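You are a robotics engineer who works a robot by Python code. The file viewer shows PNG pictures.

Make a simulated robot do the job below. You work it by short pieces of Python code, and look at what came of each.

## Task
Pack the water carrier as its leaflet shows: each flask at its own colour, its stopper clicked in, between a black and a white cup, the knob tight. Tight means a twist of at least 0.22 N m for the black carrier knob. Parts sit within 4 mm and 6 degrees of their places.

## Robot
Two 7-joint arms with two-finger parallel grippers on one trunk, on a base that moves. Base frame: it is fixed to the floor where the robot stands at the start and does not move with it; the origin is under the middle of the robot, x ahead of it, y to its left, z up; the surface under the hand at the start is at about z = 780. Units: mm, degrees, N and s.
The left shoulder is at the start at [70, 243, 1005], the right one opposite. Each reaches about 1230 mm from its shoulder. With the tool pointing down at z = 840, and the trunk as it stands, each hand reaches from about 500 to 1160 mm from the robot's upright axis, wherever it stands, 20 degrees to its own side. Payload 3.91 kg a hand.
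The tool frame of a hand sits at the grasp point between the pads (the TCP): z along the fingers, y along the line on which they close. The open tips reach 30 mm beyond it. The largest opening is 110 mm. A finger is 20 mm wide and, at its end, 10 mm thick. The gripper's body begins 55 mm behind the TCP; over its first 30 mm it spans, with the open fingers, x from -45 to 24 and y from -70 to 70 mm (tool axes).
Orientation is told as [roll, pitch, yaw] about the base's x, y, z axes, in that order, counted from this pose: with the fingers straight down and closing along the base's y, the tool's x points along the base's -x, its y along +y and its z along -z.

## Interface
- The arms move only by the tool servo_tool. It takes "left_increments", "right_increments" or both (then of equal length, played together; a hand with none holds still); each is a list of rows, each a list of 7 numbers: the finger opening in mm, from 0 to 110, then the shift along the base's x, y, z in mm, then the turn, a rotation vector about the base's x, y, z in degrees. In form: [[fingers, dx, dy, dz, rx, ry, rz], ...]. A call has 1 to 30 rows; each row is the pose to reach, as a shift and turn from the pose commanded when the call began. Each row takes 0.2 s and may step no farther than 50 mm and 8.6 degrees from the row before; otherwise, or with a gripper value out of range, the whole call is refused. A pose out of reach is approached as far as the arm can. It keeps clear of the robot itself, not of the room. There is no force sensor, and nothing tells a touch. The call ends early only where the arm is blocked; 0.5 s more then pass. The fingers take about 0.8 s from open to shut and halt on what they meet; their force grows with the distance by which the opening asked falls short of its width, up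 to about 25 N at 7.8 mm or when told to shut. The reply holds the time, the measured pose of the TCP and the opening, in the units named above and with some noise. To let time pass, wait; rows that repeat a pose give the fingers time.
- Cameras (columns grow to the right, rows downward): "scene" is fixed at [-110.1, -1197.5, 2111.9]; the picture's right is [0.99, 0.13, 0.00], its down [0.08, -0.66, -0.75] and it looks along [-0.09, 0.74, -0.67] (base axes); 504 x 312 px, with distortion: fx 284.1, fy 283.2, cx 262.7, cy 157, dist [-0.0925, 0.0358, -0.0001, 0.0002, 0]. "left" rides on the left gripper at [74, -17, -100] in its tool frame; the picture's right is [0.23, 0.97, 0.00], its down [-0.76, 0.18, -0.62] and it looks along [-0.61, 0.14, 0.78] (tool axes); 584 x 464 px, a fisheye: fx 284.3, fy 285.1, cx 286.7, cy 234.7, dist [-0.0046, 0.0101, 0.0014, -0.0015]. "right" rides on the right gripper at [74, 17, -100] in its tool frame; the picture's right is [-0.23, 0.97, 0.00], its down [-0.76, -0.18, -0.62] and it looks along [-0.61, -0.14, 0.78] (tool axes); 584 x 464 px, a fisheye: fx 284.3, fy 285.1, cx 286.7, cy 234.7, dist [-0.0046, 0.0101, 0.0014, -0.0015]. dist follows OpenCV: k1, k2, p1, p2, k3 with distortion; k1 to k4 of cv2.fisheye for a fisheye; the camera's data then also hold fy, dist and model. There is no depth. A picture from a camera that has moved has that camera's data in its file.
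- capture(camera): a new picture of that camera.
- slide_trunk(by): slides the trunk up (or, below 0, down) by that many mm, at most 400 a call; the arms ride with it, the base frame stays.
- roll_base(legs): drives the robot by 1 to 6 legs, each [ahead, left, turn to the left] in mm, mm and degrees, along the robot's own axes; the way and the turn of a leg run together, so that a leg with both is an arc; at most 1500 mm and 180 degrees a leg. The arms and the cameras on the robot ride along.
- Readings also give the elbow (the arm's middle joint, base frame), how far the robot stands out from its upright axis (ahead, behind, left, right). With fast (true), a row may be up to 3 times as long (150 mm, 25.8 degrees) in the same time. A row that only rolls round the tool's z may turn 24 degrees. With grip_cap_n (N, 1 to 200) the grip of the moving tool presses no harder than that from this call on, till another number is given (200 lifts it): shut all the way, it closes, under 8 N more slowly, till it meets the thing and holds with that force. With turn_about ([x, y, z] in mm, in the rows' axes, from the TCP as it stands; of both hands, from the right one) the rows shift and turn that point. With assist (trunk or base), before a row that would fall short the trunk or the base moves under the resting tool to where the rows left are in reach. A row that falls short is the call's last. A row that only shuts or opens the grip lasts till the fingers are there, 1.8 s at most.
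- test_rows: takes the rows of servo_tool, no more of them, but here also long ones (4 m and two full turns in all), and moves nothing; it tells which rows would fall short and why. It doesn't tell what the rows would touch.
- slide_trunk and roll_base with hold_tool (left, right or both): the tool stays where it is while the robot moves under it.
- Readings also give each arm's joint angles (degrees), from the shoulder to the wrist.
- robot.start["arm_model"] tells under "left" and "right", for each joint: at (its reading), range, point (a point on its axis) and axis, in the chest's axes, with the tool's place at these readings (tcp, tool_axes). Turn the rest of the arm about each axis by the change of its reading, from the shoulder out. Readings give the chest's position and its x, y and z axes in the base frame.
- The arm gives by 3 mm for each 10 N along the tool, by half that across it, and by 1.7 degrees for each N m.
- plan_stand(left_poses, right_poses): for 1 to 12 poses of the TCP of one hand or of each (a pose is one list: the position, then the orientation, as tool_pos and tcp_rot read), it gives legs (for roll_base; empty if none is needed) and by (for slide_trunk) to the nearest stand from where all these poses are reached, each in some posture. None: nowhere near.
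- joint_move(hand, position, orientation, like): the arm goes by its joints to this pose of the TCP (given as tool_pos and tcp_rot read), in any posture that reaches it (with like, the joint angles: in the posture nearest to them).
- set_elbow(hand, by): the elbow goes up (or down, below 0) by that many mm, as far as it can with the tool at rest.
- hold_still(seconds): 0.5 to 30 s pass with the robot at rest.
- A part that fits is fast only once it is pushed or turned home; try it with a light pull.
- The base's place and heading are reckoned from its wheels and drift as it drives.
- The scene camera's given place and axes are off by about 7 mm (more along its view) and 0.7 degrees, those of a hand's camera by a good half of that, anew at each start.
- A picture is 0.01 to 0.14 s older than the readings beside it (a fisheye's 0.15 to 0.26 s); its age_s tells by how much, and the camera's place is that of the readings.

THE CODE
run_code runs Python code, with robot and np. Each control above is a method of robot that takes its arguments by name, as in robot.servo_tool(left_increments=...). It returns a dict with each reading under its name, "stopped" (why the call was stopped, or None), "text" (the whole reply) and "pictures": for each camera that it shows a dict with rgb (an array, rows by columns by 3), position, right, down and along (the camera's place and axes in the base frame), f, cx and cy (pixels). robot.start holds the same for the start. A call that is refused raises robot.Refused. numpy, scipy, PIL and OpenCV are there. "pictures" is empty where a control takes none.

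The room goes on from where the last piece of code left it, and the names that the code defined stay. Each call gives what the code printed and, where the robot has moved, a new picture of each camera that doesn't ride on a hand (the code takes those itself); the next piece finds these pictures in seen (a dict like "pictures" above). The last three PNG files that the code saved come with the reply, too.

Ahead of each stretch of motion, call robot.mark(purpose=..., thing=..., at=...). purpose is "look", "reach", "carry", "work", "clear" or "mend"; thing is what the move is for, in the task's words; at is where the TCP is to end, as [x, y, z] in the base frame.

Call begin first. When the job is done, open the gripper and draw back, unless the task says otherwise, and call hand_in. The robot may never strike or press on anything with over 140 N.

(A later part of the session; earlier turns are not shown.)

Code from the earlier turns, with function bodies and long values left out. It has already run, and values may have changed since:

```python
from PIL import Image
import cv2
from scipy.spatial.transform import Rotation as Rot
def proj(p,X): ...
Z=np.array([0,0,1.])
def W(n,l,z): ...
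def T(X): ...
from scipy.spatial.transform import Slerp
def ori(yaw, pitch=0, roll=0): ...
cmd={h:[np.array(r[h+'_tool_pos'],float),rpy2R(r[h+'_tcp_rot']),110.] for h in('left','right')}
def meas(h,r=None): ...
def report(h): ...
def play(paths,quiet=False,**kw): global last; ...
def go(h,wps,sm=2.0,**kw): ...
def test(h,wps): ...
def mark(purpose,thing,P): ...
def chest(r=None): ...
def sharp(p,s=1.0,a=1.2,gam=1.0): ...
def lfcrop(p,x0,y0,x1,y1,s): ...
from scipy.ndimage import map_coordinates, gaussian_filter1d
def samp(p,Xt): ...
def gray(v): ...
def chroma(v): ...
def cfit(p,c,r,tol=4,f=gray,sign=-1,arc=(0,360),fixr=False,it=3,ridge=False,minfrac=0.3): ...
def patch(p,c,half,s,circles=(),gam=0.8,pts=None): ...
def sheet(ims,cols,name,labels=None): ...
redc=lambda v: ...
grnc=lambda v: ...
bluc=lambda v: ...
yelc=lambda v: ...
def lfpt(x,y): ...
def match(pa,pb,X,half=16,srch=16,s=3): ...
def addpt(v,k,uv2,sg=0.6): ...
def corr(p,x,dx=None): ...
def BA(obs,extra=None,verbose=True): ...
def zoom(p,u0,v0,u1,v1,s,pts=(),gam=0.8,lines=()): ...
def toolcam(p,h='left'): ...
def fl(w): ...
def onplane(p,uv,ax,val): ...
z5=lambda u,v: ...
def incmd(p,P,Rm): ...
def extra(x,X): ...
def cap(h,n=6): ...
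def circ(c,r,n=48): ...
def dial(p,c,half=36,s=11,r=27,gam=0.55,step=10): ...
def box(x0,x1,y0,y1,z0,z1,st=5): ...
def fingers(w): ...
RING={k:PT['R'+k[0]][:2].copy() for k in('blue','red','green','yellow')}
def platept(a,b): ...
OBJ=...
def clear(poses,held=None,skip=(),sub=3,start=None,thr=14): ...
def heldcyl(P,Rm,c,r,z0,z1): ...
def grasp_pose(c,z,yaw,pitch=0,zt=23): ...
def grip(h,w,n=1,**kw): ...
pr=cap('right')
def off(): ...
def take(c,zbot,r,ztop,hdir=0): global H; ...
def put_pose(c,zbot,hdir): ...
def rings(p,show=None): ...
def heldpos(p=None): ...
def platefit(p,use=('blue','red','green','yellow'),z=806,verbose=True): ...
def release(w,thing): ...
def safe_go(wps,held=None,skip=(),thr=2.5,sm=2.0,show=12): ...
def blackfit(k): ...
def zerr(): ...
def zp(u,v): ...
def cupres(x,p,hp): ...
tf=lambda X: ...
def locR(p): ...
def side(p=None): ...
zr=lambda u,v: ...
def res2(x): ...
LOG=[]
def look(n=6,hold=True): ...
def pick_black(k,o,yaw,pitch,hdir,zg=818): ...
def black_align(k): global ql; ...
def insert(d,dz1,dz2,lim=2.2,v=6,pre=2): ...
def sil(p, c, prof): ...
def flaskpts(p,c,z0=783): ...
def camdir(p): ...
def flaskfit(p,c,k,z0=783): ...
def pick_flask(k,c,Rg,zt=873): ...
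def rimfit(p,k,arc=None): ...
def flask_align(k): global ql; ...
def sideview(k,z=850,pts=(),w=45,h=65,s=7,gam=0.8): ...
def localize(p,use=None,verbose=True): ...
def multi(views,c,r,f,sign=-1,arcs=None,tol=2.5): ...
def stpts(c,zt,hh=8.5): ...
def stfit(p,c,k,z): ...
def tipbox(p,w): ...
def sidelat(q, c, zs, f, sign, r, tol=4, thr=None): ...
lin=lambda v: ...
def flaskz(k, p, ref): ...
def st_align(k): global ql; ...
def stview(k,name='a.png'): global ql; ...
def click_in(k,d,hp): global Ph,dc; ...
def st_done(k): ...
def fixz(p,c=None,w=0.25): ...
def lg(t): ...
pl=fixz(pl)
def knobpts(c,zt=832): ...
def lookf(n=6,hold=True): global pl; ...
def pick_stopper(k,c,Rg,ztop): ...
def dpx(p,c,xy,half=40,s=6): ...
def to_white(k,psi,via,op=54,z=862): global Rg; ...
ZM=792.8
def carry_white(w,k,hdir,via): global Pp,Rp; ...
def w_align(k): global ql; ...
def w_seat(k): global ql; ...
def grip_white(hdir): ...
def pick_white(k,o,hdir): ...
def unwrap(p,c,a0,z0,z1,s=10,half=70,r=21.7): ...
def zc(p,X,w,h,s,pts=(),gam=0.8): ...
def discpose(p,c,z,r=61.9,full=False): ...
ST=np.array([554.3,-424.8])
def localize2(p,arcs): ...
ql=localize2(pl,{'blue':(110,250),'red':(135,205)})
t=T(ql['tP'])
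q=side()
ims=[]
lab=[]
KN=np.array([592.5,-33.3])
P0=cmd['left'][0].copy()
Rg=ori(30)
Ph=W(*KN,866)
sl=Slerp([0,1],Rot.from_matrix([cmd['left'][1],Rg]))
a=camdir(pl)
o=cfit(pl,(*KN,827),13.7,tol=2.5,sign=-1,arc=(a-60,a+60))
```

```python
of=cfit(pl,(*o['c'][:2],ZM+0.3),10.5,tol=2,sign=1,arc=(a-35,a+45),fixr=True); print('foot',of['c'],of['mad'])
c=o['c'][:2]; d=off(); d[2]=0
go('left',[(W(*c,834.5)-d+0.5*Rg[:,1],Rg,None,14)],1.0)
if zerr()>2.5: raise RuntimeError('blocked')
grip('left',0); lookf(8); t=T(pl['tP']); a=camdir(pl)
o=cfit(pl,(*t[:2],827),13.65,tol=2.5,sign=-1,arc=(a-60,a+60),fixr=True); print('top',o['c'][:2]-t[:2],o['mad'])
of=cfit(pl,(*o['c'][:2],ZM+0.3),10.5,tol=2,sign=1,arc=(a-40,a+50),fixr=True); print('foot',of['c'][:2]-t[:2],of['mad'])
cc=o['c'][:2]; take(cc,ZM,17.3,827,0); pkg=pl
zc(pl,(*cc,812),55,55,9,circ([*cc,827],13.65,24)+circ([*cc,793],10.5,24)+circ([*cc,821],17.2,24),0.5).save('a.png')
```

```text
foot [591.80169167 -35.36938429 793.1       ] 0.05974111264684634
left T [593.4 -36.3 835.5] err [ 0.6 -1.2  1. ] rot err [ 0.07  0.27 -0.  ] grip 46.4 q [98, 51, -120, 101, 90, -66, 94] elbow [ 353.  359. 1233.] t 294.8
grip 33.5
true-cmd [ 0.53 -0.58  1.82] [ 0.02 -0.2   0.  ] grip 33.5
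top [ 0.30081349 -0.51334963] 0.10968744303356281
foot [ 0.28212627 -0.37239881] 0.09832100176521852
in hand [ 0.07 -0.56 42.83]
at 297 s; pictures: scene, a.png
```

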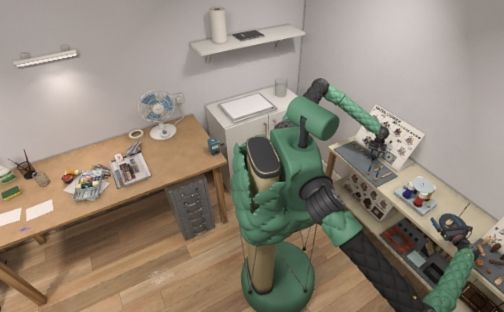

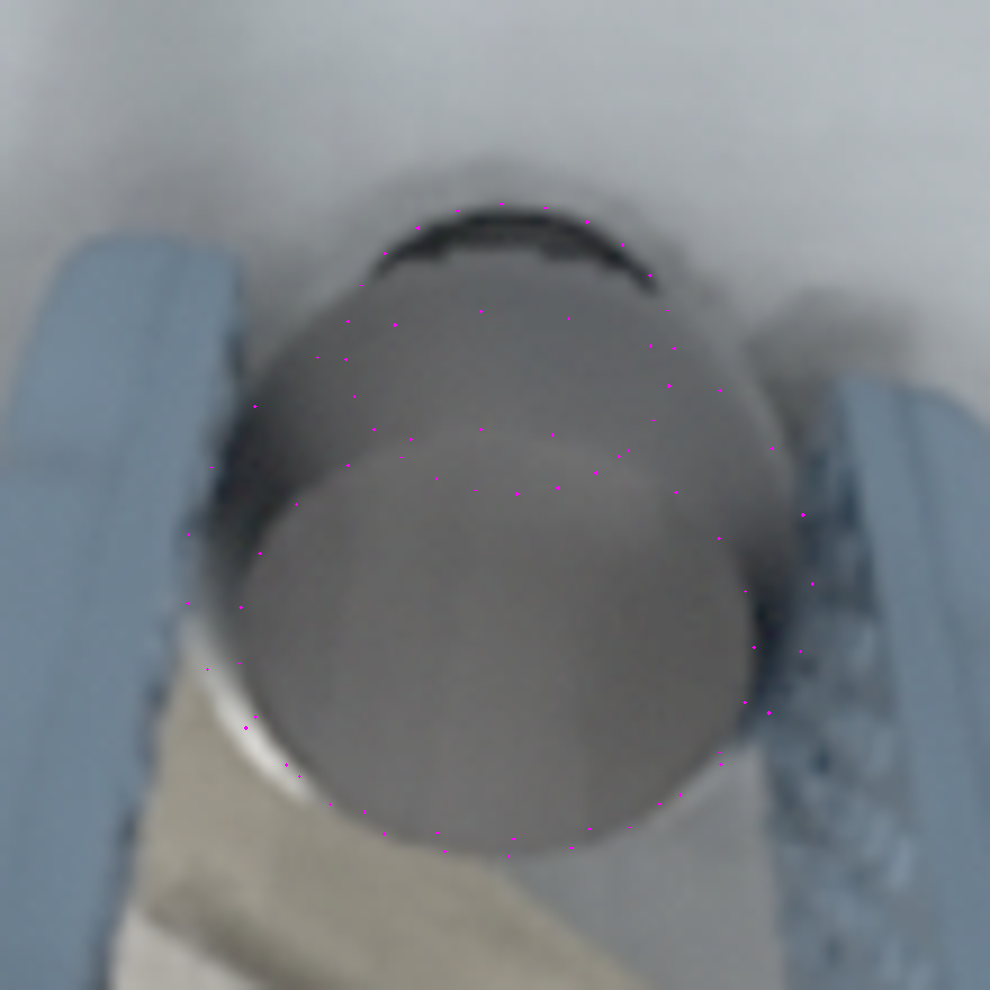

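```python
del OBJ['knob']
P0=cmd['left'][0].copy(); Rp=ori(86); Pp=W(*ST,937)-Rp@H['p']-W(-0.6,0.4,0.8); sl=Slerp([0,1],Rot.from_matrix([cmd['left'][1],Rp]))
mark('carry','black carrier knob',Pp-14*Z)
safe_go([(P0+W(0,0,30),None,None,20),(W(585,-90,930),sl(0.15).as_matrix(),None),(W(562,-280,995),sl(0.7).as_matrix(),None),(Pp+W(0,10,16),Rp,None,36),(Pp,Rp,None,10)],H['cyl'],sm=1.6)
lookf(8)
sheet([Image.fromarray(pl['rgb']).resize((934,742)),zc(side(),(*ST,935),40,36,11,circ([*ST,926.5],3.7,12)+circ([*ST,937],10.5,24),0.8)],2,'a.png')
```

```text
15 rows {('held', 'stud'): (10.0, 14)}
left T [ 553.5 -425.7  979. ] err [-0.8 -0.6 -0. ] rot err [-0.19  0.21 -0.1 ] grip 33.5 q [104, 17, -112, 86, 105, -73, 166] elbow [ 421.   46. 1313.] t 300.6
true-cmd [-0.16 -0.13  1.69] [-0.11  0.31  0.04] grip 33.5
at 301 s; pictures: scene, a.png
```

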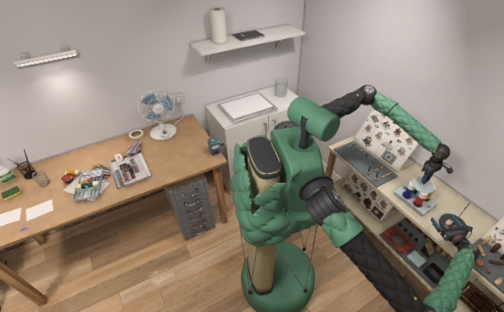

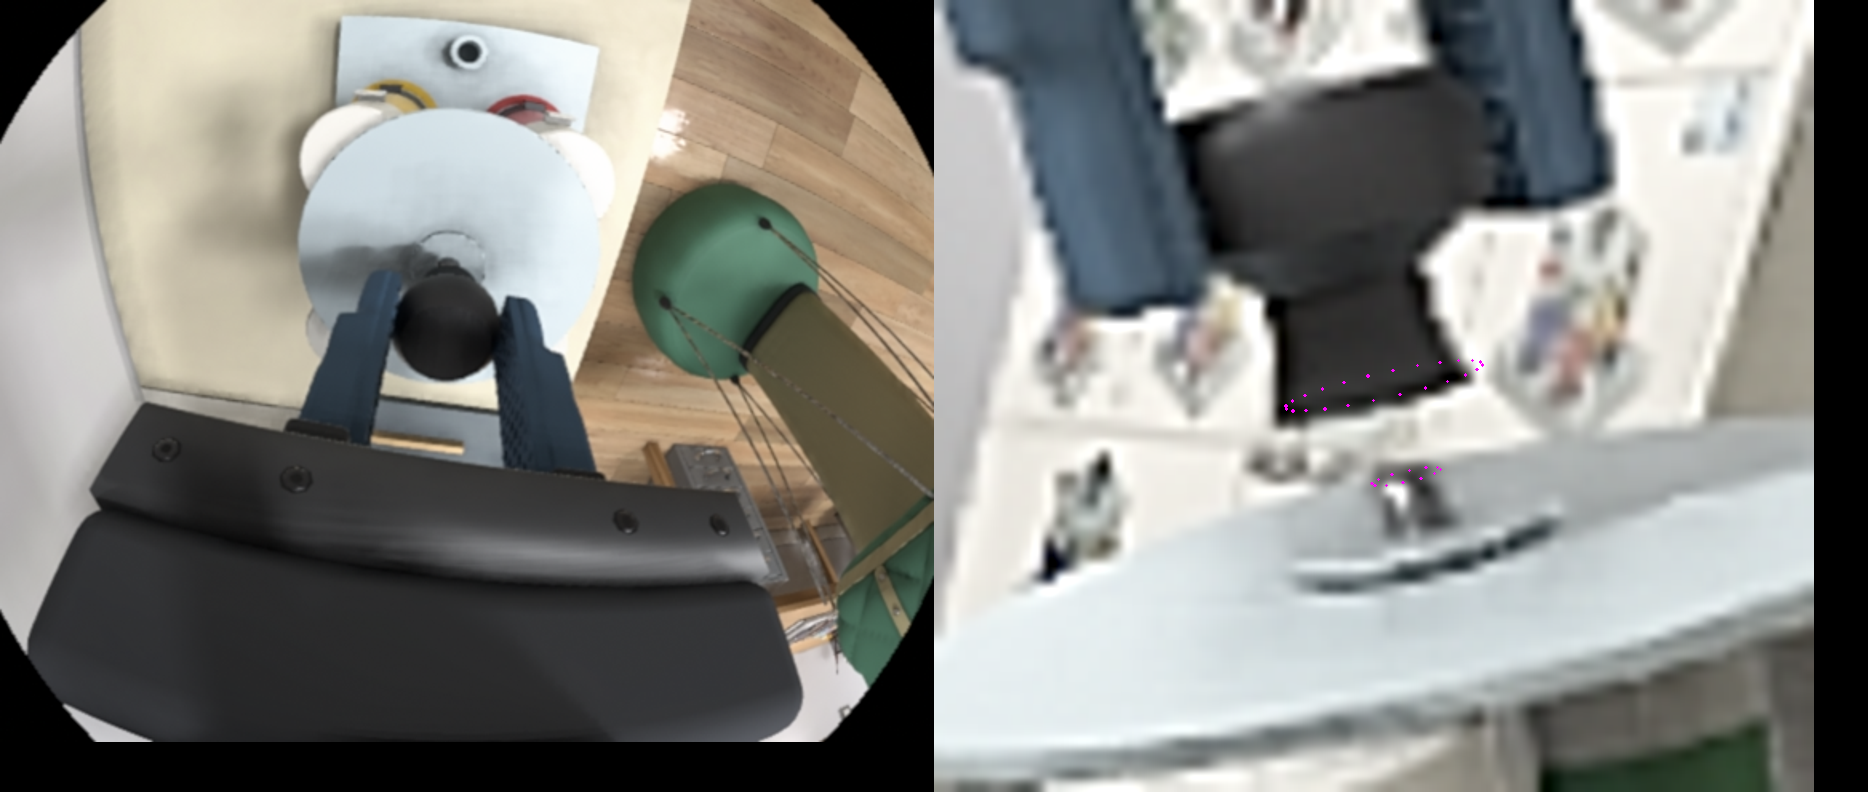

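```python
p301=pl
ql=localize2(pl,{'yellow':(-135,-45),'red':(-135,-45)}); hp=heldpos(ql); a=camdir(ql); print('held',hp-[*ST,0])
of=cfit(ql,hp+[0,0,0.3],10.5,tol=2,sign=1,arc=[(a-50,a-25),(a+25,a+55)],fixr=True); print('foot',of['c'][:2]-ST,of['mad'])
od=cfit(ql,(*ST,915.8),61.9,tol=3,sign=-1,minfrac=0.5); print('disc',od['c'][:2]-ST,od['r'],od['mad'])
ob=cfit(ql,(*ST,917.8),14.4,tol=2,sign=-1,ridge=True,arc=(a-60,a+60),fixr=True); print('boss',ob['c'][:2]-ST,ob['mad'])
q=side()
print(sidelat(q,ST,hp[2]+np.array([2,4,6]),gray,-1,9.5,tol=3.5))
pts=circ(hp,10.5,24)+circ([*ST,926.5],3.7,16)+circ([*ST,919.3],3.7,16)+circ([*ST,919.3],14.4,24)+circ(hp+[0,0,34.2],13.65,24)
zc(ql,(*ST,932),35,40,12,pts,0.6).save('a.png')
rows=[[0,0,0,-14,0,0,-a_] for a_ in range(0,330,20)]
print(robot.test_rows(left_increments=rows)['text'][:600])
```

```text
localize [('y', 17), ('r', 16)] [-1.62  0.58 -0.4 ] [0.01 0.03 0.04] mad 0.09 tool-cmd [-1.89  0.46  0.71]
held [ -1.42210659   0.01956389 936.90857082]
foot [-1.32594646 -0.10189823] 0.0490669776276329
disc [-0.55343575 -1.2689696 ] 61.006114074818136 0.356390725262024
boss [-1.02456647 -1.44102025] 0.10591214825505624
([(np.float64(938.9085708172679), np.float64(-1.45), np.float64(9.85)), (np.float64(940.9085708172679), np.float64(-1.5), np.float64(9.2)), (np.float64(942.9085708172679), np.float64(-1.45), np.float64(8.75))], array([ 0.92324344, -0.38421549]))
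every row is in reach
at 301 s; pictures: scene, a.png
```

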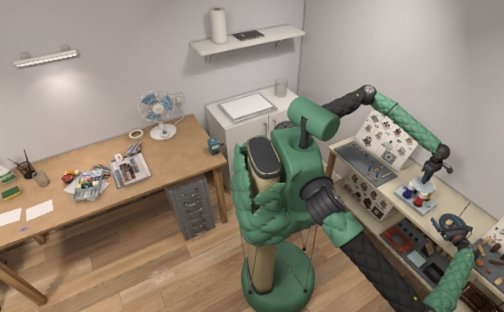

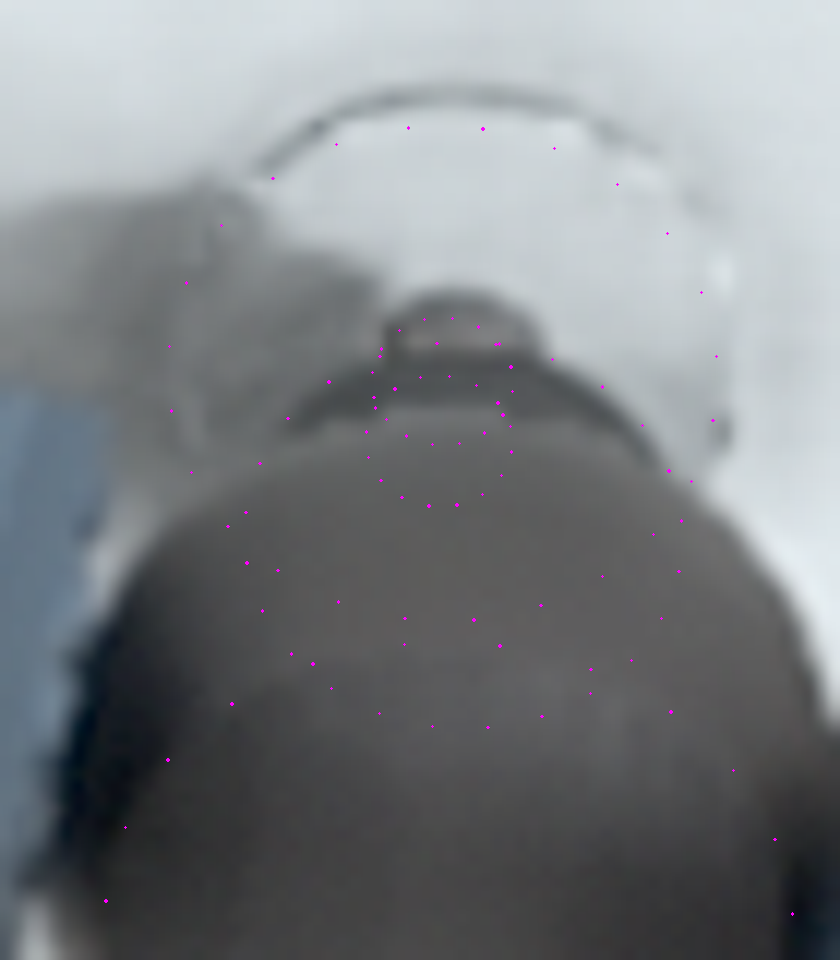

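```python
Pk=cmd['left'][0]+W(0.65,-0.75,0); zf0=hp[2]-cmd['left'][0][2]   # foot height = cmd z + zf0
def kz(z): return np.r_[Pk[:2],z-zf0]
go('left',[(kz(933),None,None,4),(kz(927.5),None,None,5),(kz(923),None,None,3)],0.8)
print('zerr',zerr())
def kview(name='a.png'):
    q=side(); zs=np.arange(930,975,0.1)
    sheet([zc(pl,(*ST,925),45,45,9,(),0.6),zc(q,(*ST,932),40,36,11,circ([*ST,926.5],10.5,24)+circ([*ST,919.3],10.5,24),0.8)],2,name)
look(8); kview()
od=cfit(pl,(*ST,915.8),61.9,tol=3,sign=-1,minfrac=0.5); print(od['c'],od['r'],od['mad'])
```

```text
left T [ 554.2 -425.6  970.3] err [-0.8  0.2  5.2] rot err [-0.19  0.11 -0.1 ] grip 33.5 q [103, 16, -113, 85, 104, -72, 166] elbow [ 424.   45. 1308.] t 302.3
zerr 5.179278320362755
true-cmd [-0.7   1.02  5.5 ] [-0.14  0.03  0.01] grip 33.5
[ 554.19932113 -423.21760761  915.8       ] 62.514839368963464 0.23322557096837215
at 303 s; pictures: scene, a.png
```

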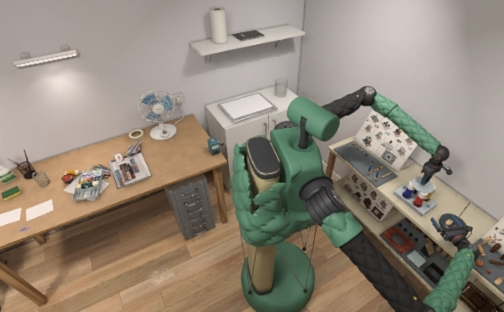

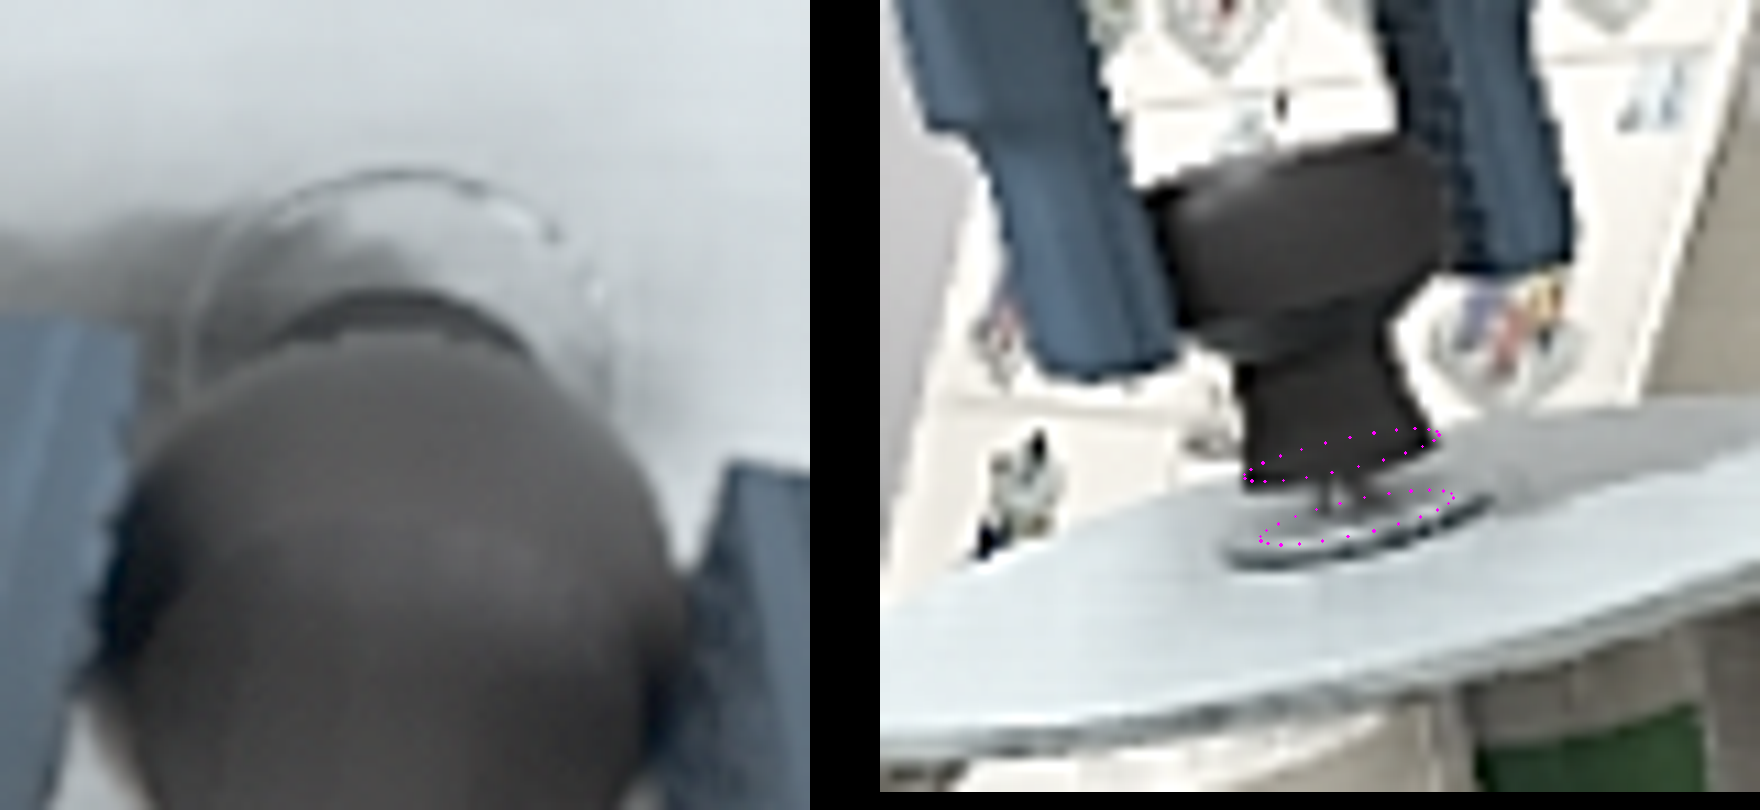

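```python
ql=localize2(pl,{'yellow':(-135,-45),'red':(-135,-45)}); hp=heldpos(ql); a=camdir(ql); print('held',hp-[*ST,0])
of=cfit(ql,hp+[0,0,0.3],10.5,tol=2,sign=1,arc=(a-45,a+55),fixr=True); print('foot',of['c'][:2]-ST,of['mad'])
ob=cfit(ql,(*ST,917.8),14.4,tol=2,sign=-1,ridge=True,arc=(a-60,a+60),fixr=True); print('boss',ob['c'][:2]-ST,ob['mad'])
od=cfit(ql,(*ST,915.8),61.9,tol=3,sign=-1,minfrac=0.5,arc=[(a-15,a+15),(a+70,a+110),(a-110,a-70)]); print('disc',od['c'][:2]-ST,od['r'],od['mad'])
q=side(); print(sidelat(q,ST,926.3+np.array([2,4,6]),gray,-1,9.5,tol=3.5))
sheet([zc(side(LOG[-2]['r']),(*ST,926),20,16,22,circ([*ST,926.5],3.7,24)+circ([*ST,919.3],3.7,24),0.8),zc(q,(*ST,926),20,16,22,circ([*ST,926.5],3.7,24)+circ([*ST,919.3],3.7,24),0.8)],2,'a.png')
```

```text
localize [('y', 18), ('r', 16)] [-0.98 -1.13 -0.51] [-0.02  0.02  0.22] mad 0.1 tool-cmd [-1.99 -0.18  4.97]
held [ -0.77939254  -1.44983425 927.26252649]
foot [-0.52094942 -1.37714106] 0.008909039657523543
boss [-0.63855891 -1.03454831] 0.10925306392614154
disc [-1.38353286 -0.00650622] 62.38577560032644 0.07087010329496124
([(np.float64(928.3), np.float64(-0.3), np.float64(10.1)), (np.float64(930.3), np.float64(-0.2), np.float64(9.4)), (np.float64(932.3), np.float64(-0.2), np.float64(8.9))], array([ 0.92324344, -0.38421549]))
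at 303 s; pictures: a.png
```

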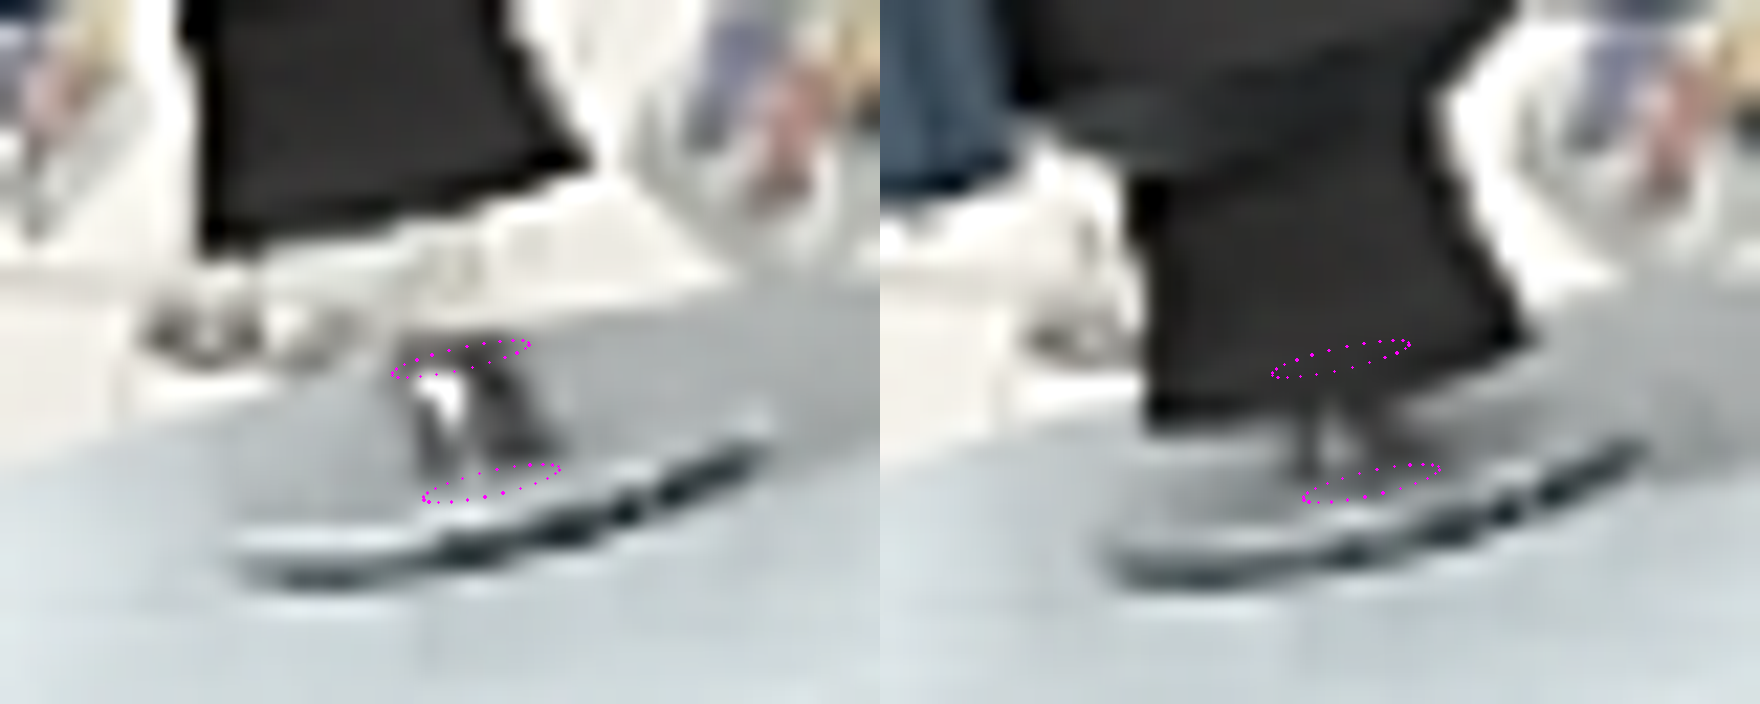

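```python
ref_side=pr; psi=86.
def twist(deg,dz=0,step=18):
    global psi
    n=max(2,int(np.ceil(abs(deg)/step))+1); P,Rm,g=cmd['left']
    w=np.ones(n); w[0]=w[-1]=0.5; f=np.cumsum(w)/w.sum()
    ps=[[P+dz*x*Z,Rot.from_euler('z',-deg*x,degrees=True).as_matrix()@Rm,g] for x in f]
    play({'left':ps}); psi-=deg
def footz(p):
    q=side(p); a=np.degrees(np.arctan2(*(T(q['position'])[:2]-ST)[::-1])); zs=np.arange(915,932,0.05); ang=np.radians(a+np.r_[np.arange(-70,-35,5),np.arange(40,70,5)])
    val=np.array([gray(samp(q,np.c_[ST[0]+10*np.cos(ang),ST[1]+10*np.sin(ang),np.full(len(ang),z)])).mean() for z in zs])
    g=gaussian_filter1d(val,8,order=1,mode='nearest'); return zs[g.argmin()].round(2)
def baseshift(p,ref):
    out=[]
    for X in [(*RING['red'],850),(*RING['yellow'],850),(*RING['blue'],860)]:
        u,v=proj(side(ref),W(*X)).astype(int); A=ref['rgb'][v-22:v+22,u-34:u+34].astype('float32').mean(2); B=p['rgb'][v-22:v+22,u-34:u+34].astype('float32').mean(2)
        try: out.append(cv2.findTransformECC(A,B,np.eye(2,3,dtype='float32'),cv2.MOTION_TRANSLATION)[1][:,2].round(2).tolist())
        except Exception as e: out.append(None)
    return out
import cv2
print('foot',footz(pr))
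mark('work','black carrier knob',cmd['left'][0]-3*Z)
twist(28,step=14)
look(8); print('foot',footz(pr),'base',baseshift(pr,ref_side)); kview()
```

```text
foot 916.2
left T [ 553.7 -426.2  969.1] err [-1.3 -0.4  4. ] rot err [-0.03  0.14  0.2 ] grip 33.5 q [102, 17, -111, 85, 103, -74, 138] elbow [ 427.   50. 1296.] t 303.8
true-cmd [-0.92 -1.69  5.59] [-0.03  0.13  0.25] grip 33.5
foot 916.05 base [[0.029999999329447746, 0.09000000357627869], [-0.05000000074505806, 0.0], [0.029999999329447746, 0.03999999910593033]]
at 304 s; pictures: scene, a.png
```

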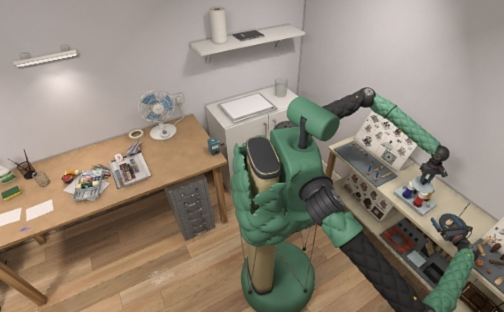

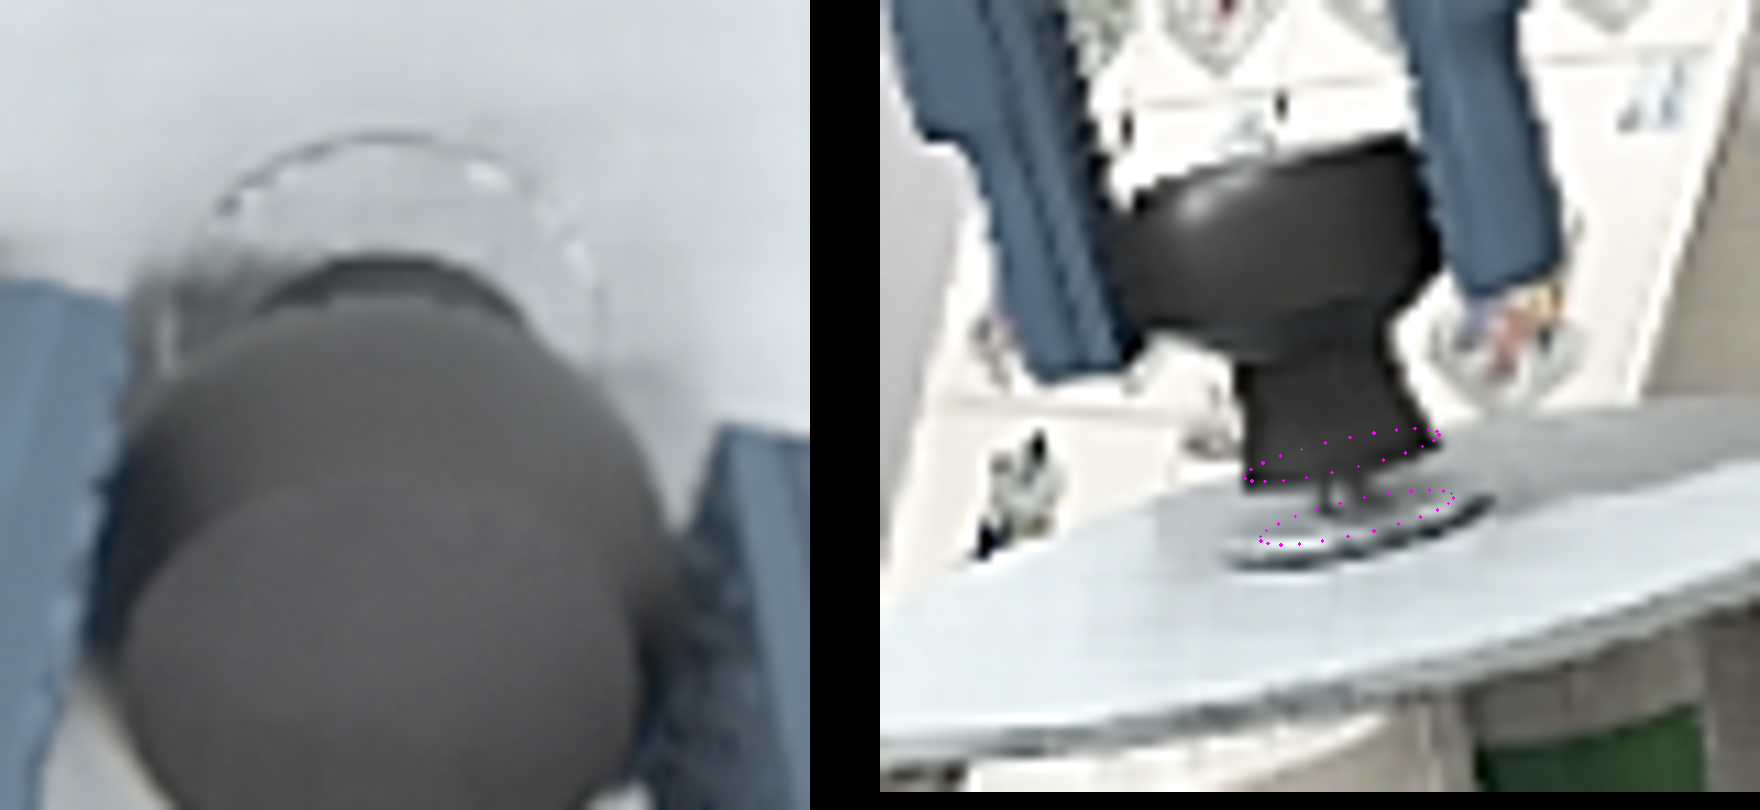

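```python
def footz(p):
    q=side(p); a=np.degrees(np.arctan2(*(T(q['position'])[:2]-ST)[::-1])); zs=np.arange(919.5,932,0.05); ang=np.radians(a+np.r_[np.arange(-70,-30,5),np.arange(35,75,5)])
    val=np.array([gray(samp(q,np.c_[ST[0]+10*np.cos(ang),ST[1]+10*np.sin(ang),np.full(len(ang),z)])).mean() for z in zs])
    g=gaussian_filter1d(val,8,order=1,mode='nearest'); return zs[g.argmin()].round(2)
print('before',footz(ref_side),footz(pr))
twist(120,step=18)
look(8); print('foot',footz(pr),'base',np.round(baseshift(pr,ref_side),2).tolist()); kview()
```

```text
before 925.25 925.2
left T [ 555.  -423.2  970.2] err [-0.   2.7  5.1] rot err [0.18 0.09 0.1 ] grip 33.5 q [98, 18, -105, 85, 98, -78, 19] elbow [ 429.   58. 1259.] t 306.2
true-cmd [-0.87  1.46  4.18] [0.34 0.07 0.21] grip 33.5
foot 924.45 base [[0.76, 0.11], [0.68, 0.43], [0.6, 0.04]]
at 307 s; pictures: scene, a.png
```

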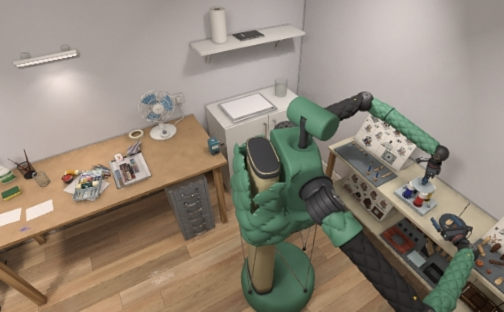

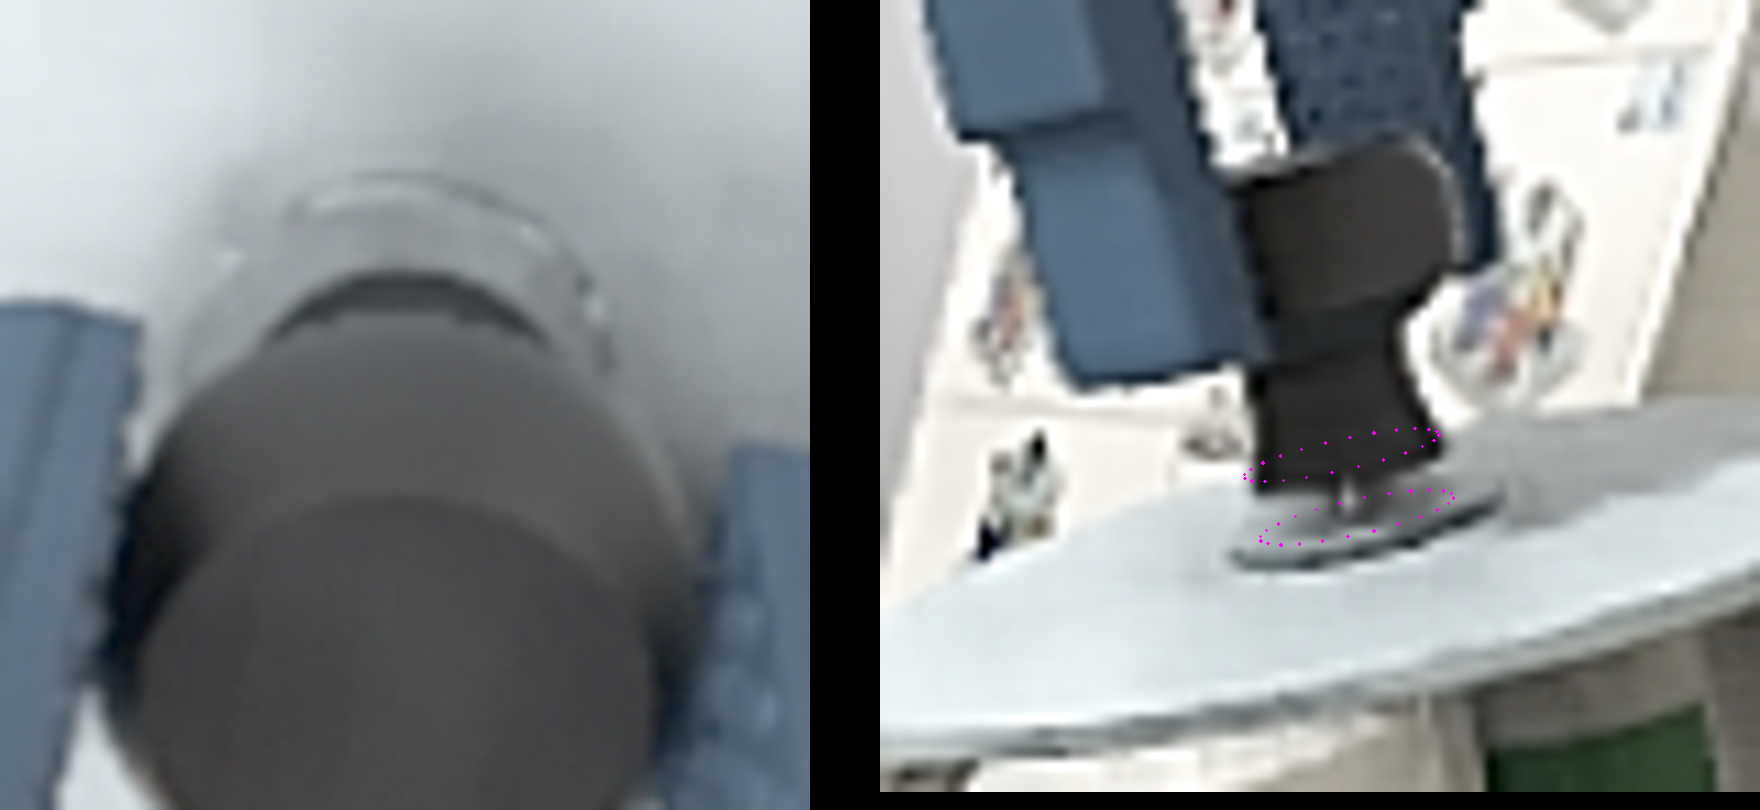

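```python
r=robot.capture(camera='left'); print(r.keys())
def load(n=12):
    E=[]
    for i in range(n):
        r=robot.capture(camera='left')
        if 'left_tool_pos' not in r: return None
        p,rr,g=meas('left',r); E.append(np.r_[T(p-cmd['left'][0]),T(Rot.from_matrix(rr@cmd['left'][1].T).as_rotvec(degrees=True))])
    E=np.array(E); return E.mean(0).round(2),E.std(0).round(2)
print(load())
Image.fromarray(pl['rgb']).resize((1168,928)).save('a.png')
```

```text
dict_keys(['stopped', 'text', 'taken', 'pictures'])
None
at 307 s; pictures: a.png
```

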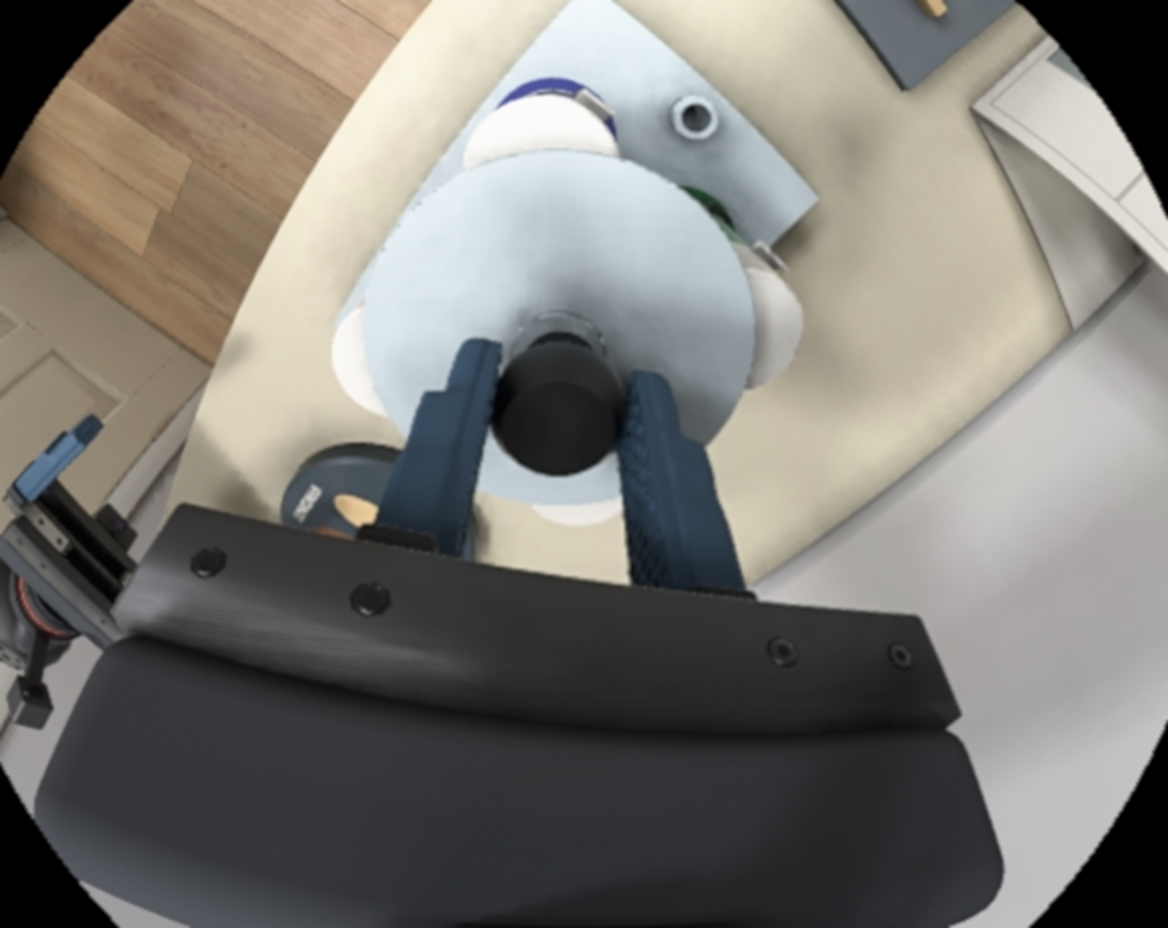

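```python
report('left')
twist(176,step=21)
look(8); report('left'); print('foot',footz(pr),'base',np.round(baseshift(pr,ref_side),2).tolist()); kview()
```

```text
left T [ 555.  -423.2  970.2] err [-0.   2.7  5.1] rot err [0.22 0.01 0.1 ] grip 33.5 q [98, 18, -105, 85, 98, -78, 19] elbow [ 429.   58. 1259.] t 306.7
left T [ 555.3 -427.1  969.3] err [ 0.3 -1.2  4.2] rot err [-0.06 -0.28  0.2 ] grip 33.5 q [94, 19, -100, 85, 94, -82, -156] elbow [ 432.   63. 1232.] t 309.1
true-cmd [ 0.45 -1.85  4.16] [-0.07 -0.27  0.48] grip 33.5
left T [ 555.3 -427.   969.3] err [ 0.3 -1.1  4.2] rot err [-0.06 -0.28  0.4 ] grip 33.5 q [94, 19, -100, 85, 94, -82, -156] elbow [ 433.   67. 1232.] t 309.6
foot 924.25 base [[0.45, -0.18], [0.46, 0.07], [0.38, -0.18]]
at 310 s; pictures: scene, a.png
```

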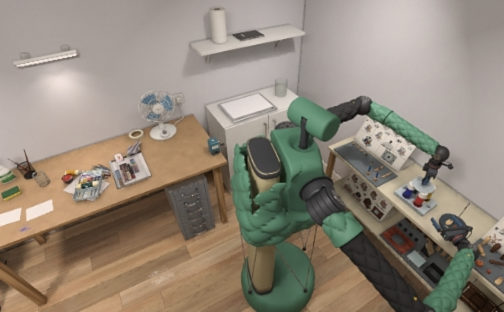

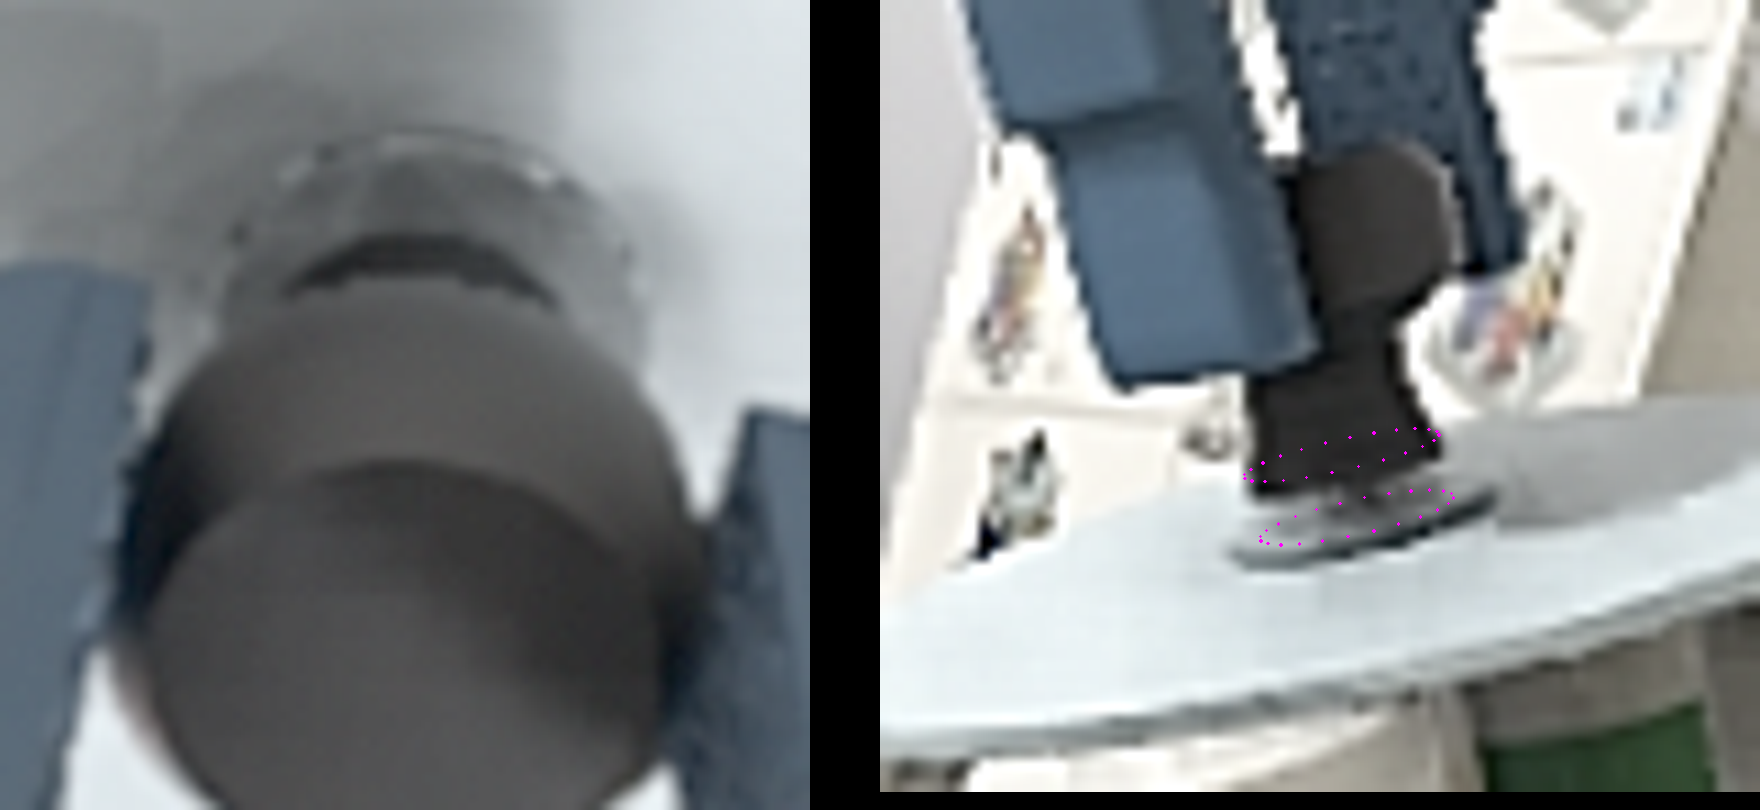

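```python
def gap(p,plot=None):
    q=side(p); a=np.degrees(np.arctan2(*(T(q['position'])[:2]-ST)[::-1])); zs=np.arange(912,932,0.05)
    res,u=sidelat(q,ST,np.array([927.,928.,929.]),gray,-1,9.5,tol=3.5); c=ST+u*np.mean([r_[1] for r_ in res])
    def prof(r,angs):
        ang=np.radians(a+angs); return np.array([gray(samp(q,np.c_[c[0]+r*np.cos(ang),c[1]+r*np.sin(ang),np.full(len(ang),z)])).mean() for z in zs])
    v1=prof(10.2,np.r_[np.arange(-65,-25,4),np.arange(30,70,4)]); g=gaussian_filter1d(v1,8,order=1,mode='nearest'); m=zs>919.5; zf=zs[m][g[m].argmin()]
    v2=gaussian_filter1d(prof(14.4,np.arange(-50,51,4)),6); m=(zs>915)&(zs<921); zb=zs[m][v2[m].argmin()]
    return round(zf,2),round(zb,2),round(zf-zb,2),(c-ST).round(2).tolist()
for e in LOG[-5:]: print(round(e['t']),gap(e['r']))
sheet([zc(side(e['r']),(*ST,924),20,14,22,(),0.8) for e in LOG[-4:]],2,'a.png')
```

```text
301 (np.float64(920.55), np.float64(918.5), np.float64(2.05), [-2.12, 0.88])
303 (np.float64(925.3), np.float64(918.55), np.float64(6.75), [-0.29, 0.12])
304 (np.float64(925.25), np.float64(918.35), np.float64(6.9), [-0.29, 0.12])
307 (np.float64(924.55), np.float64(918.3), np.float64(6.25), [0.57, -0.24])
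310 (np.float64(924.35), np.float64(918.75), np.float64(5.6), [0.06, -0.03])
at 310 s; pictures: a.png
```

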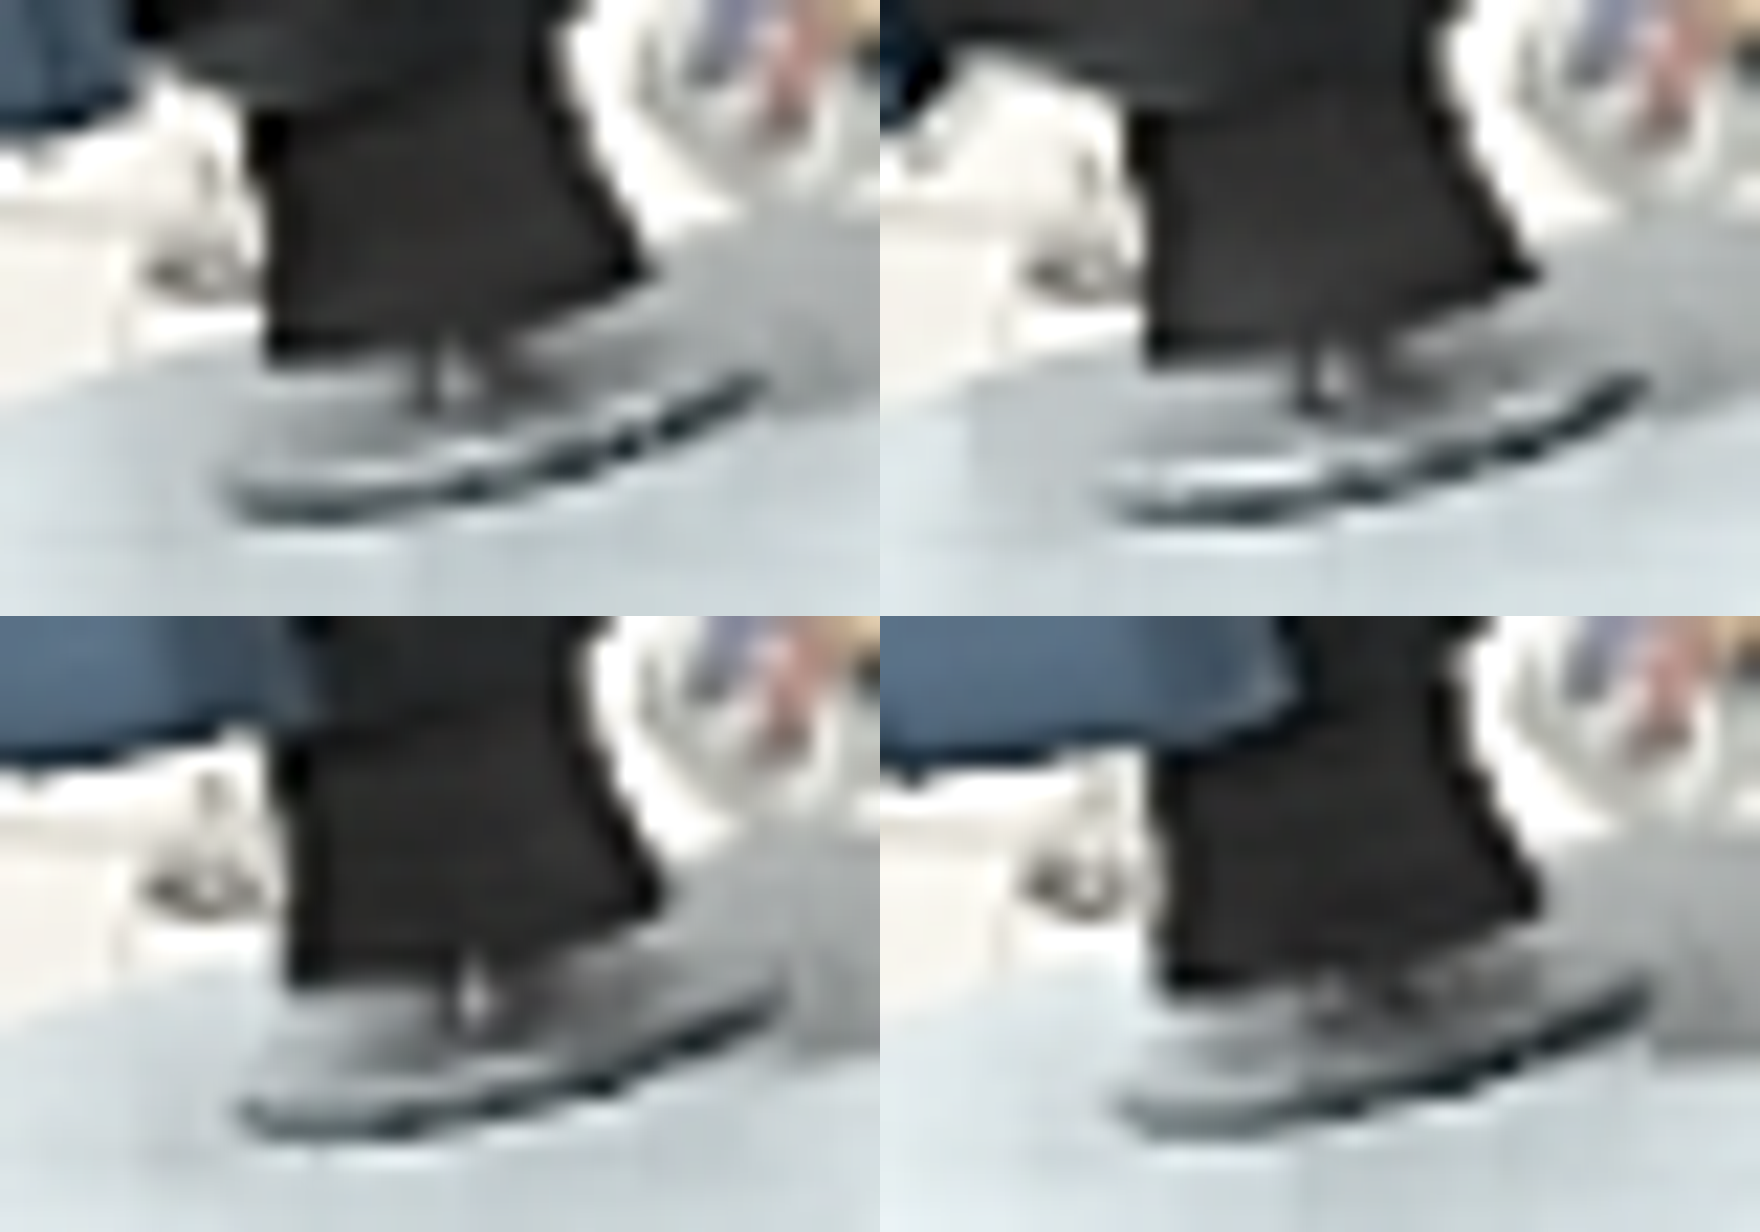

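```python
def roll(deg,dz=0,step=23):
    global psi
    n=int(np.ceil(abs(deg)/step))+1; P,Rm,g=cmd['left']
    w=np.ones(n); w[0]=w[-1]=0.5; f=np.cumsum(w)/w.sum()
    rows=[[P+dz*x*Z,Rot.from_euler('z',-deg*x,degrees=True).as_matrix()@Rm,g] for x in f]
    play({'left':rows}); psi-=deg
mark('work','black carrier knob',cmd['left'][0]-1.2*Z)
grip('left',42)
roll(-(87-psi)); print('psi',psi)
look(6); print(gap(pr)); t=T(pl['tP']); a=camdir(pl)
ok_=cfit(pl,(*t[:2],958.6),13.65,tol=2.5,sign=-1,arc=(a-60,a+60),fixr=True); of=cfit(pl,(*t[:2],924.7),10.5,tol=2.5,sign=1,arc=(a-40,a+50),fixr=True)
print(t,ok_ and ok_['c'][:2]-t[:2],of['c'][:2]-t[:2],of['mad']); kview()
```

```text
grip 41.9
left T [ 555.3 -425.4  965. ] err [ 0.3  0.4 -0.1] rot err [0.01 0.2  0.1 ] grip 41.9 q [103, 16, -112, 85, 104, -72, 167] elbow [ 426.   47. 1303.] t 313.8
psi 87.0
true-cmd [0.15 0.19 0.82] [0.3  0.2  0.03] grip 41.9
(np.float64(924.4), np.float64(918.6), np.float64(5.8), [0.03, -0.01])
[ 555.14089731 -425.65118601  965.94455046] [ 0.16871833 -0.20706866] [ 0.92736607 -0.47863383] 0.02573504125175674
at 314 s; pictures: scene, a.png
```

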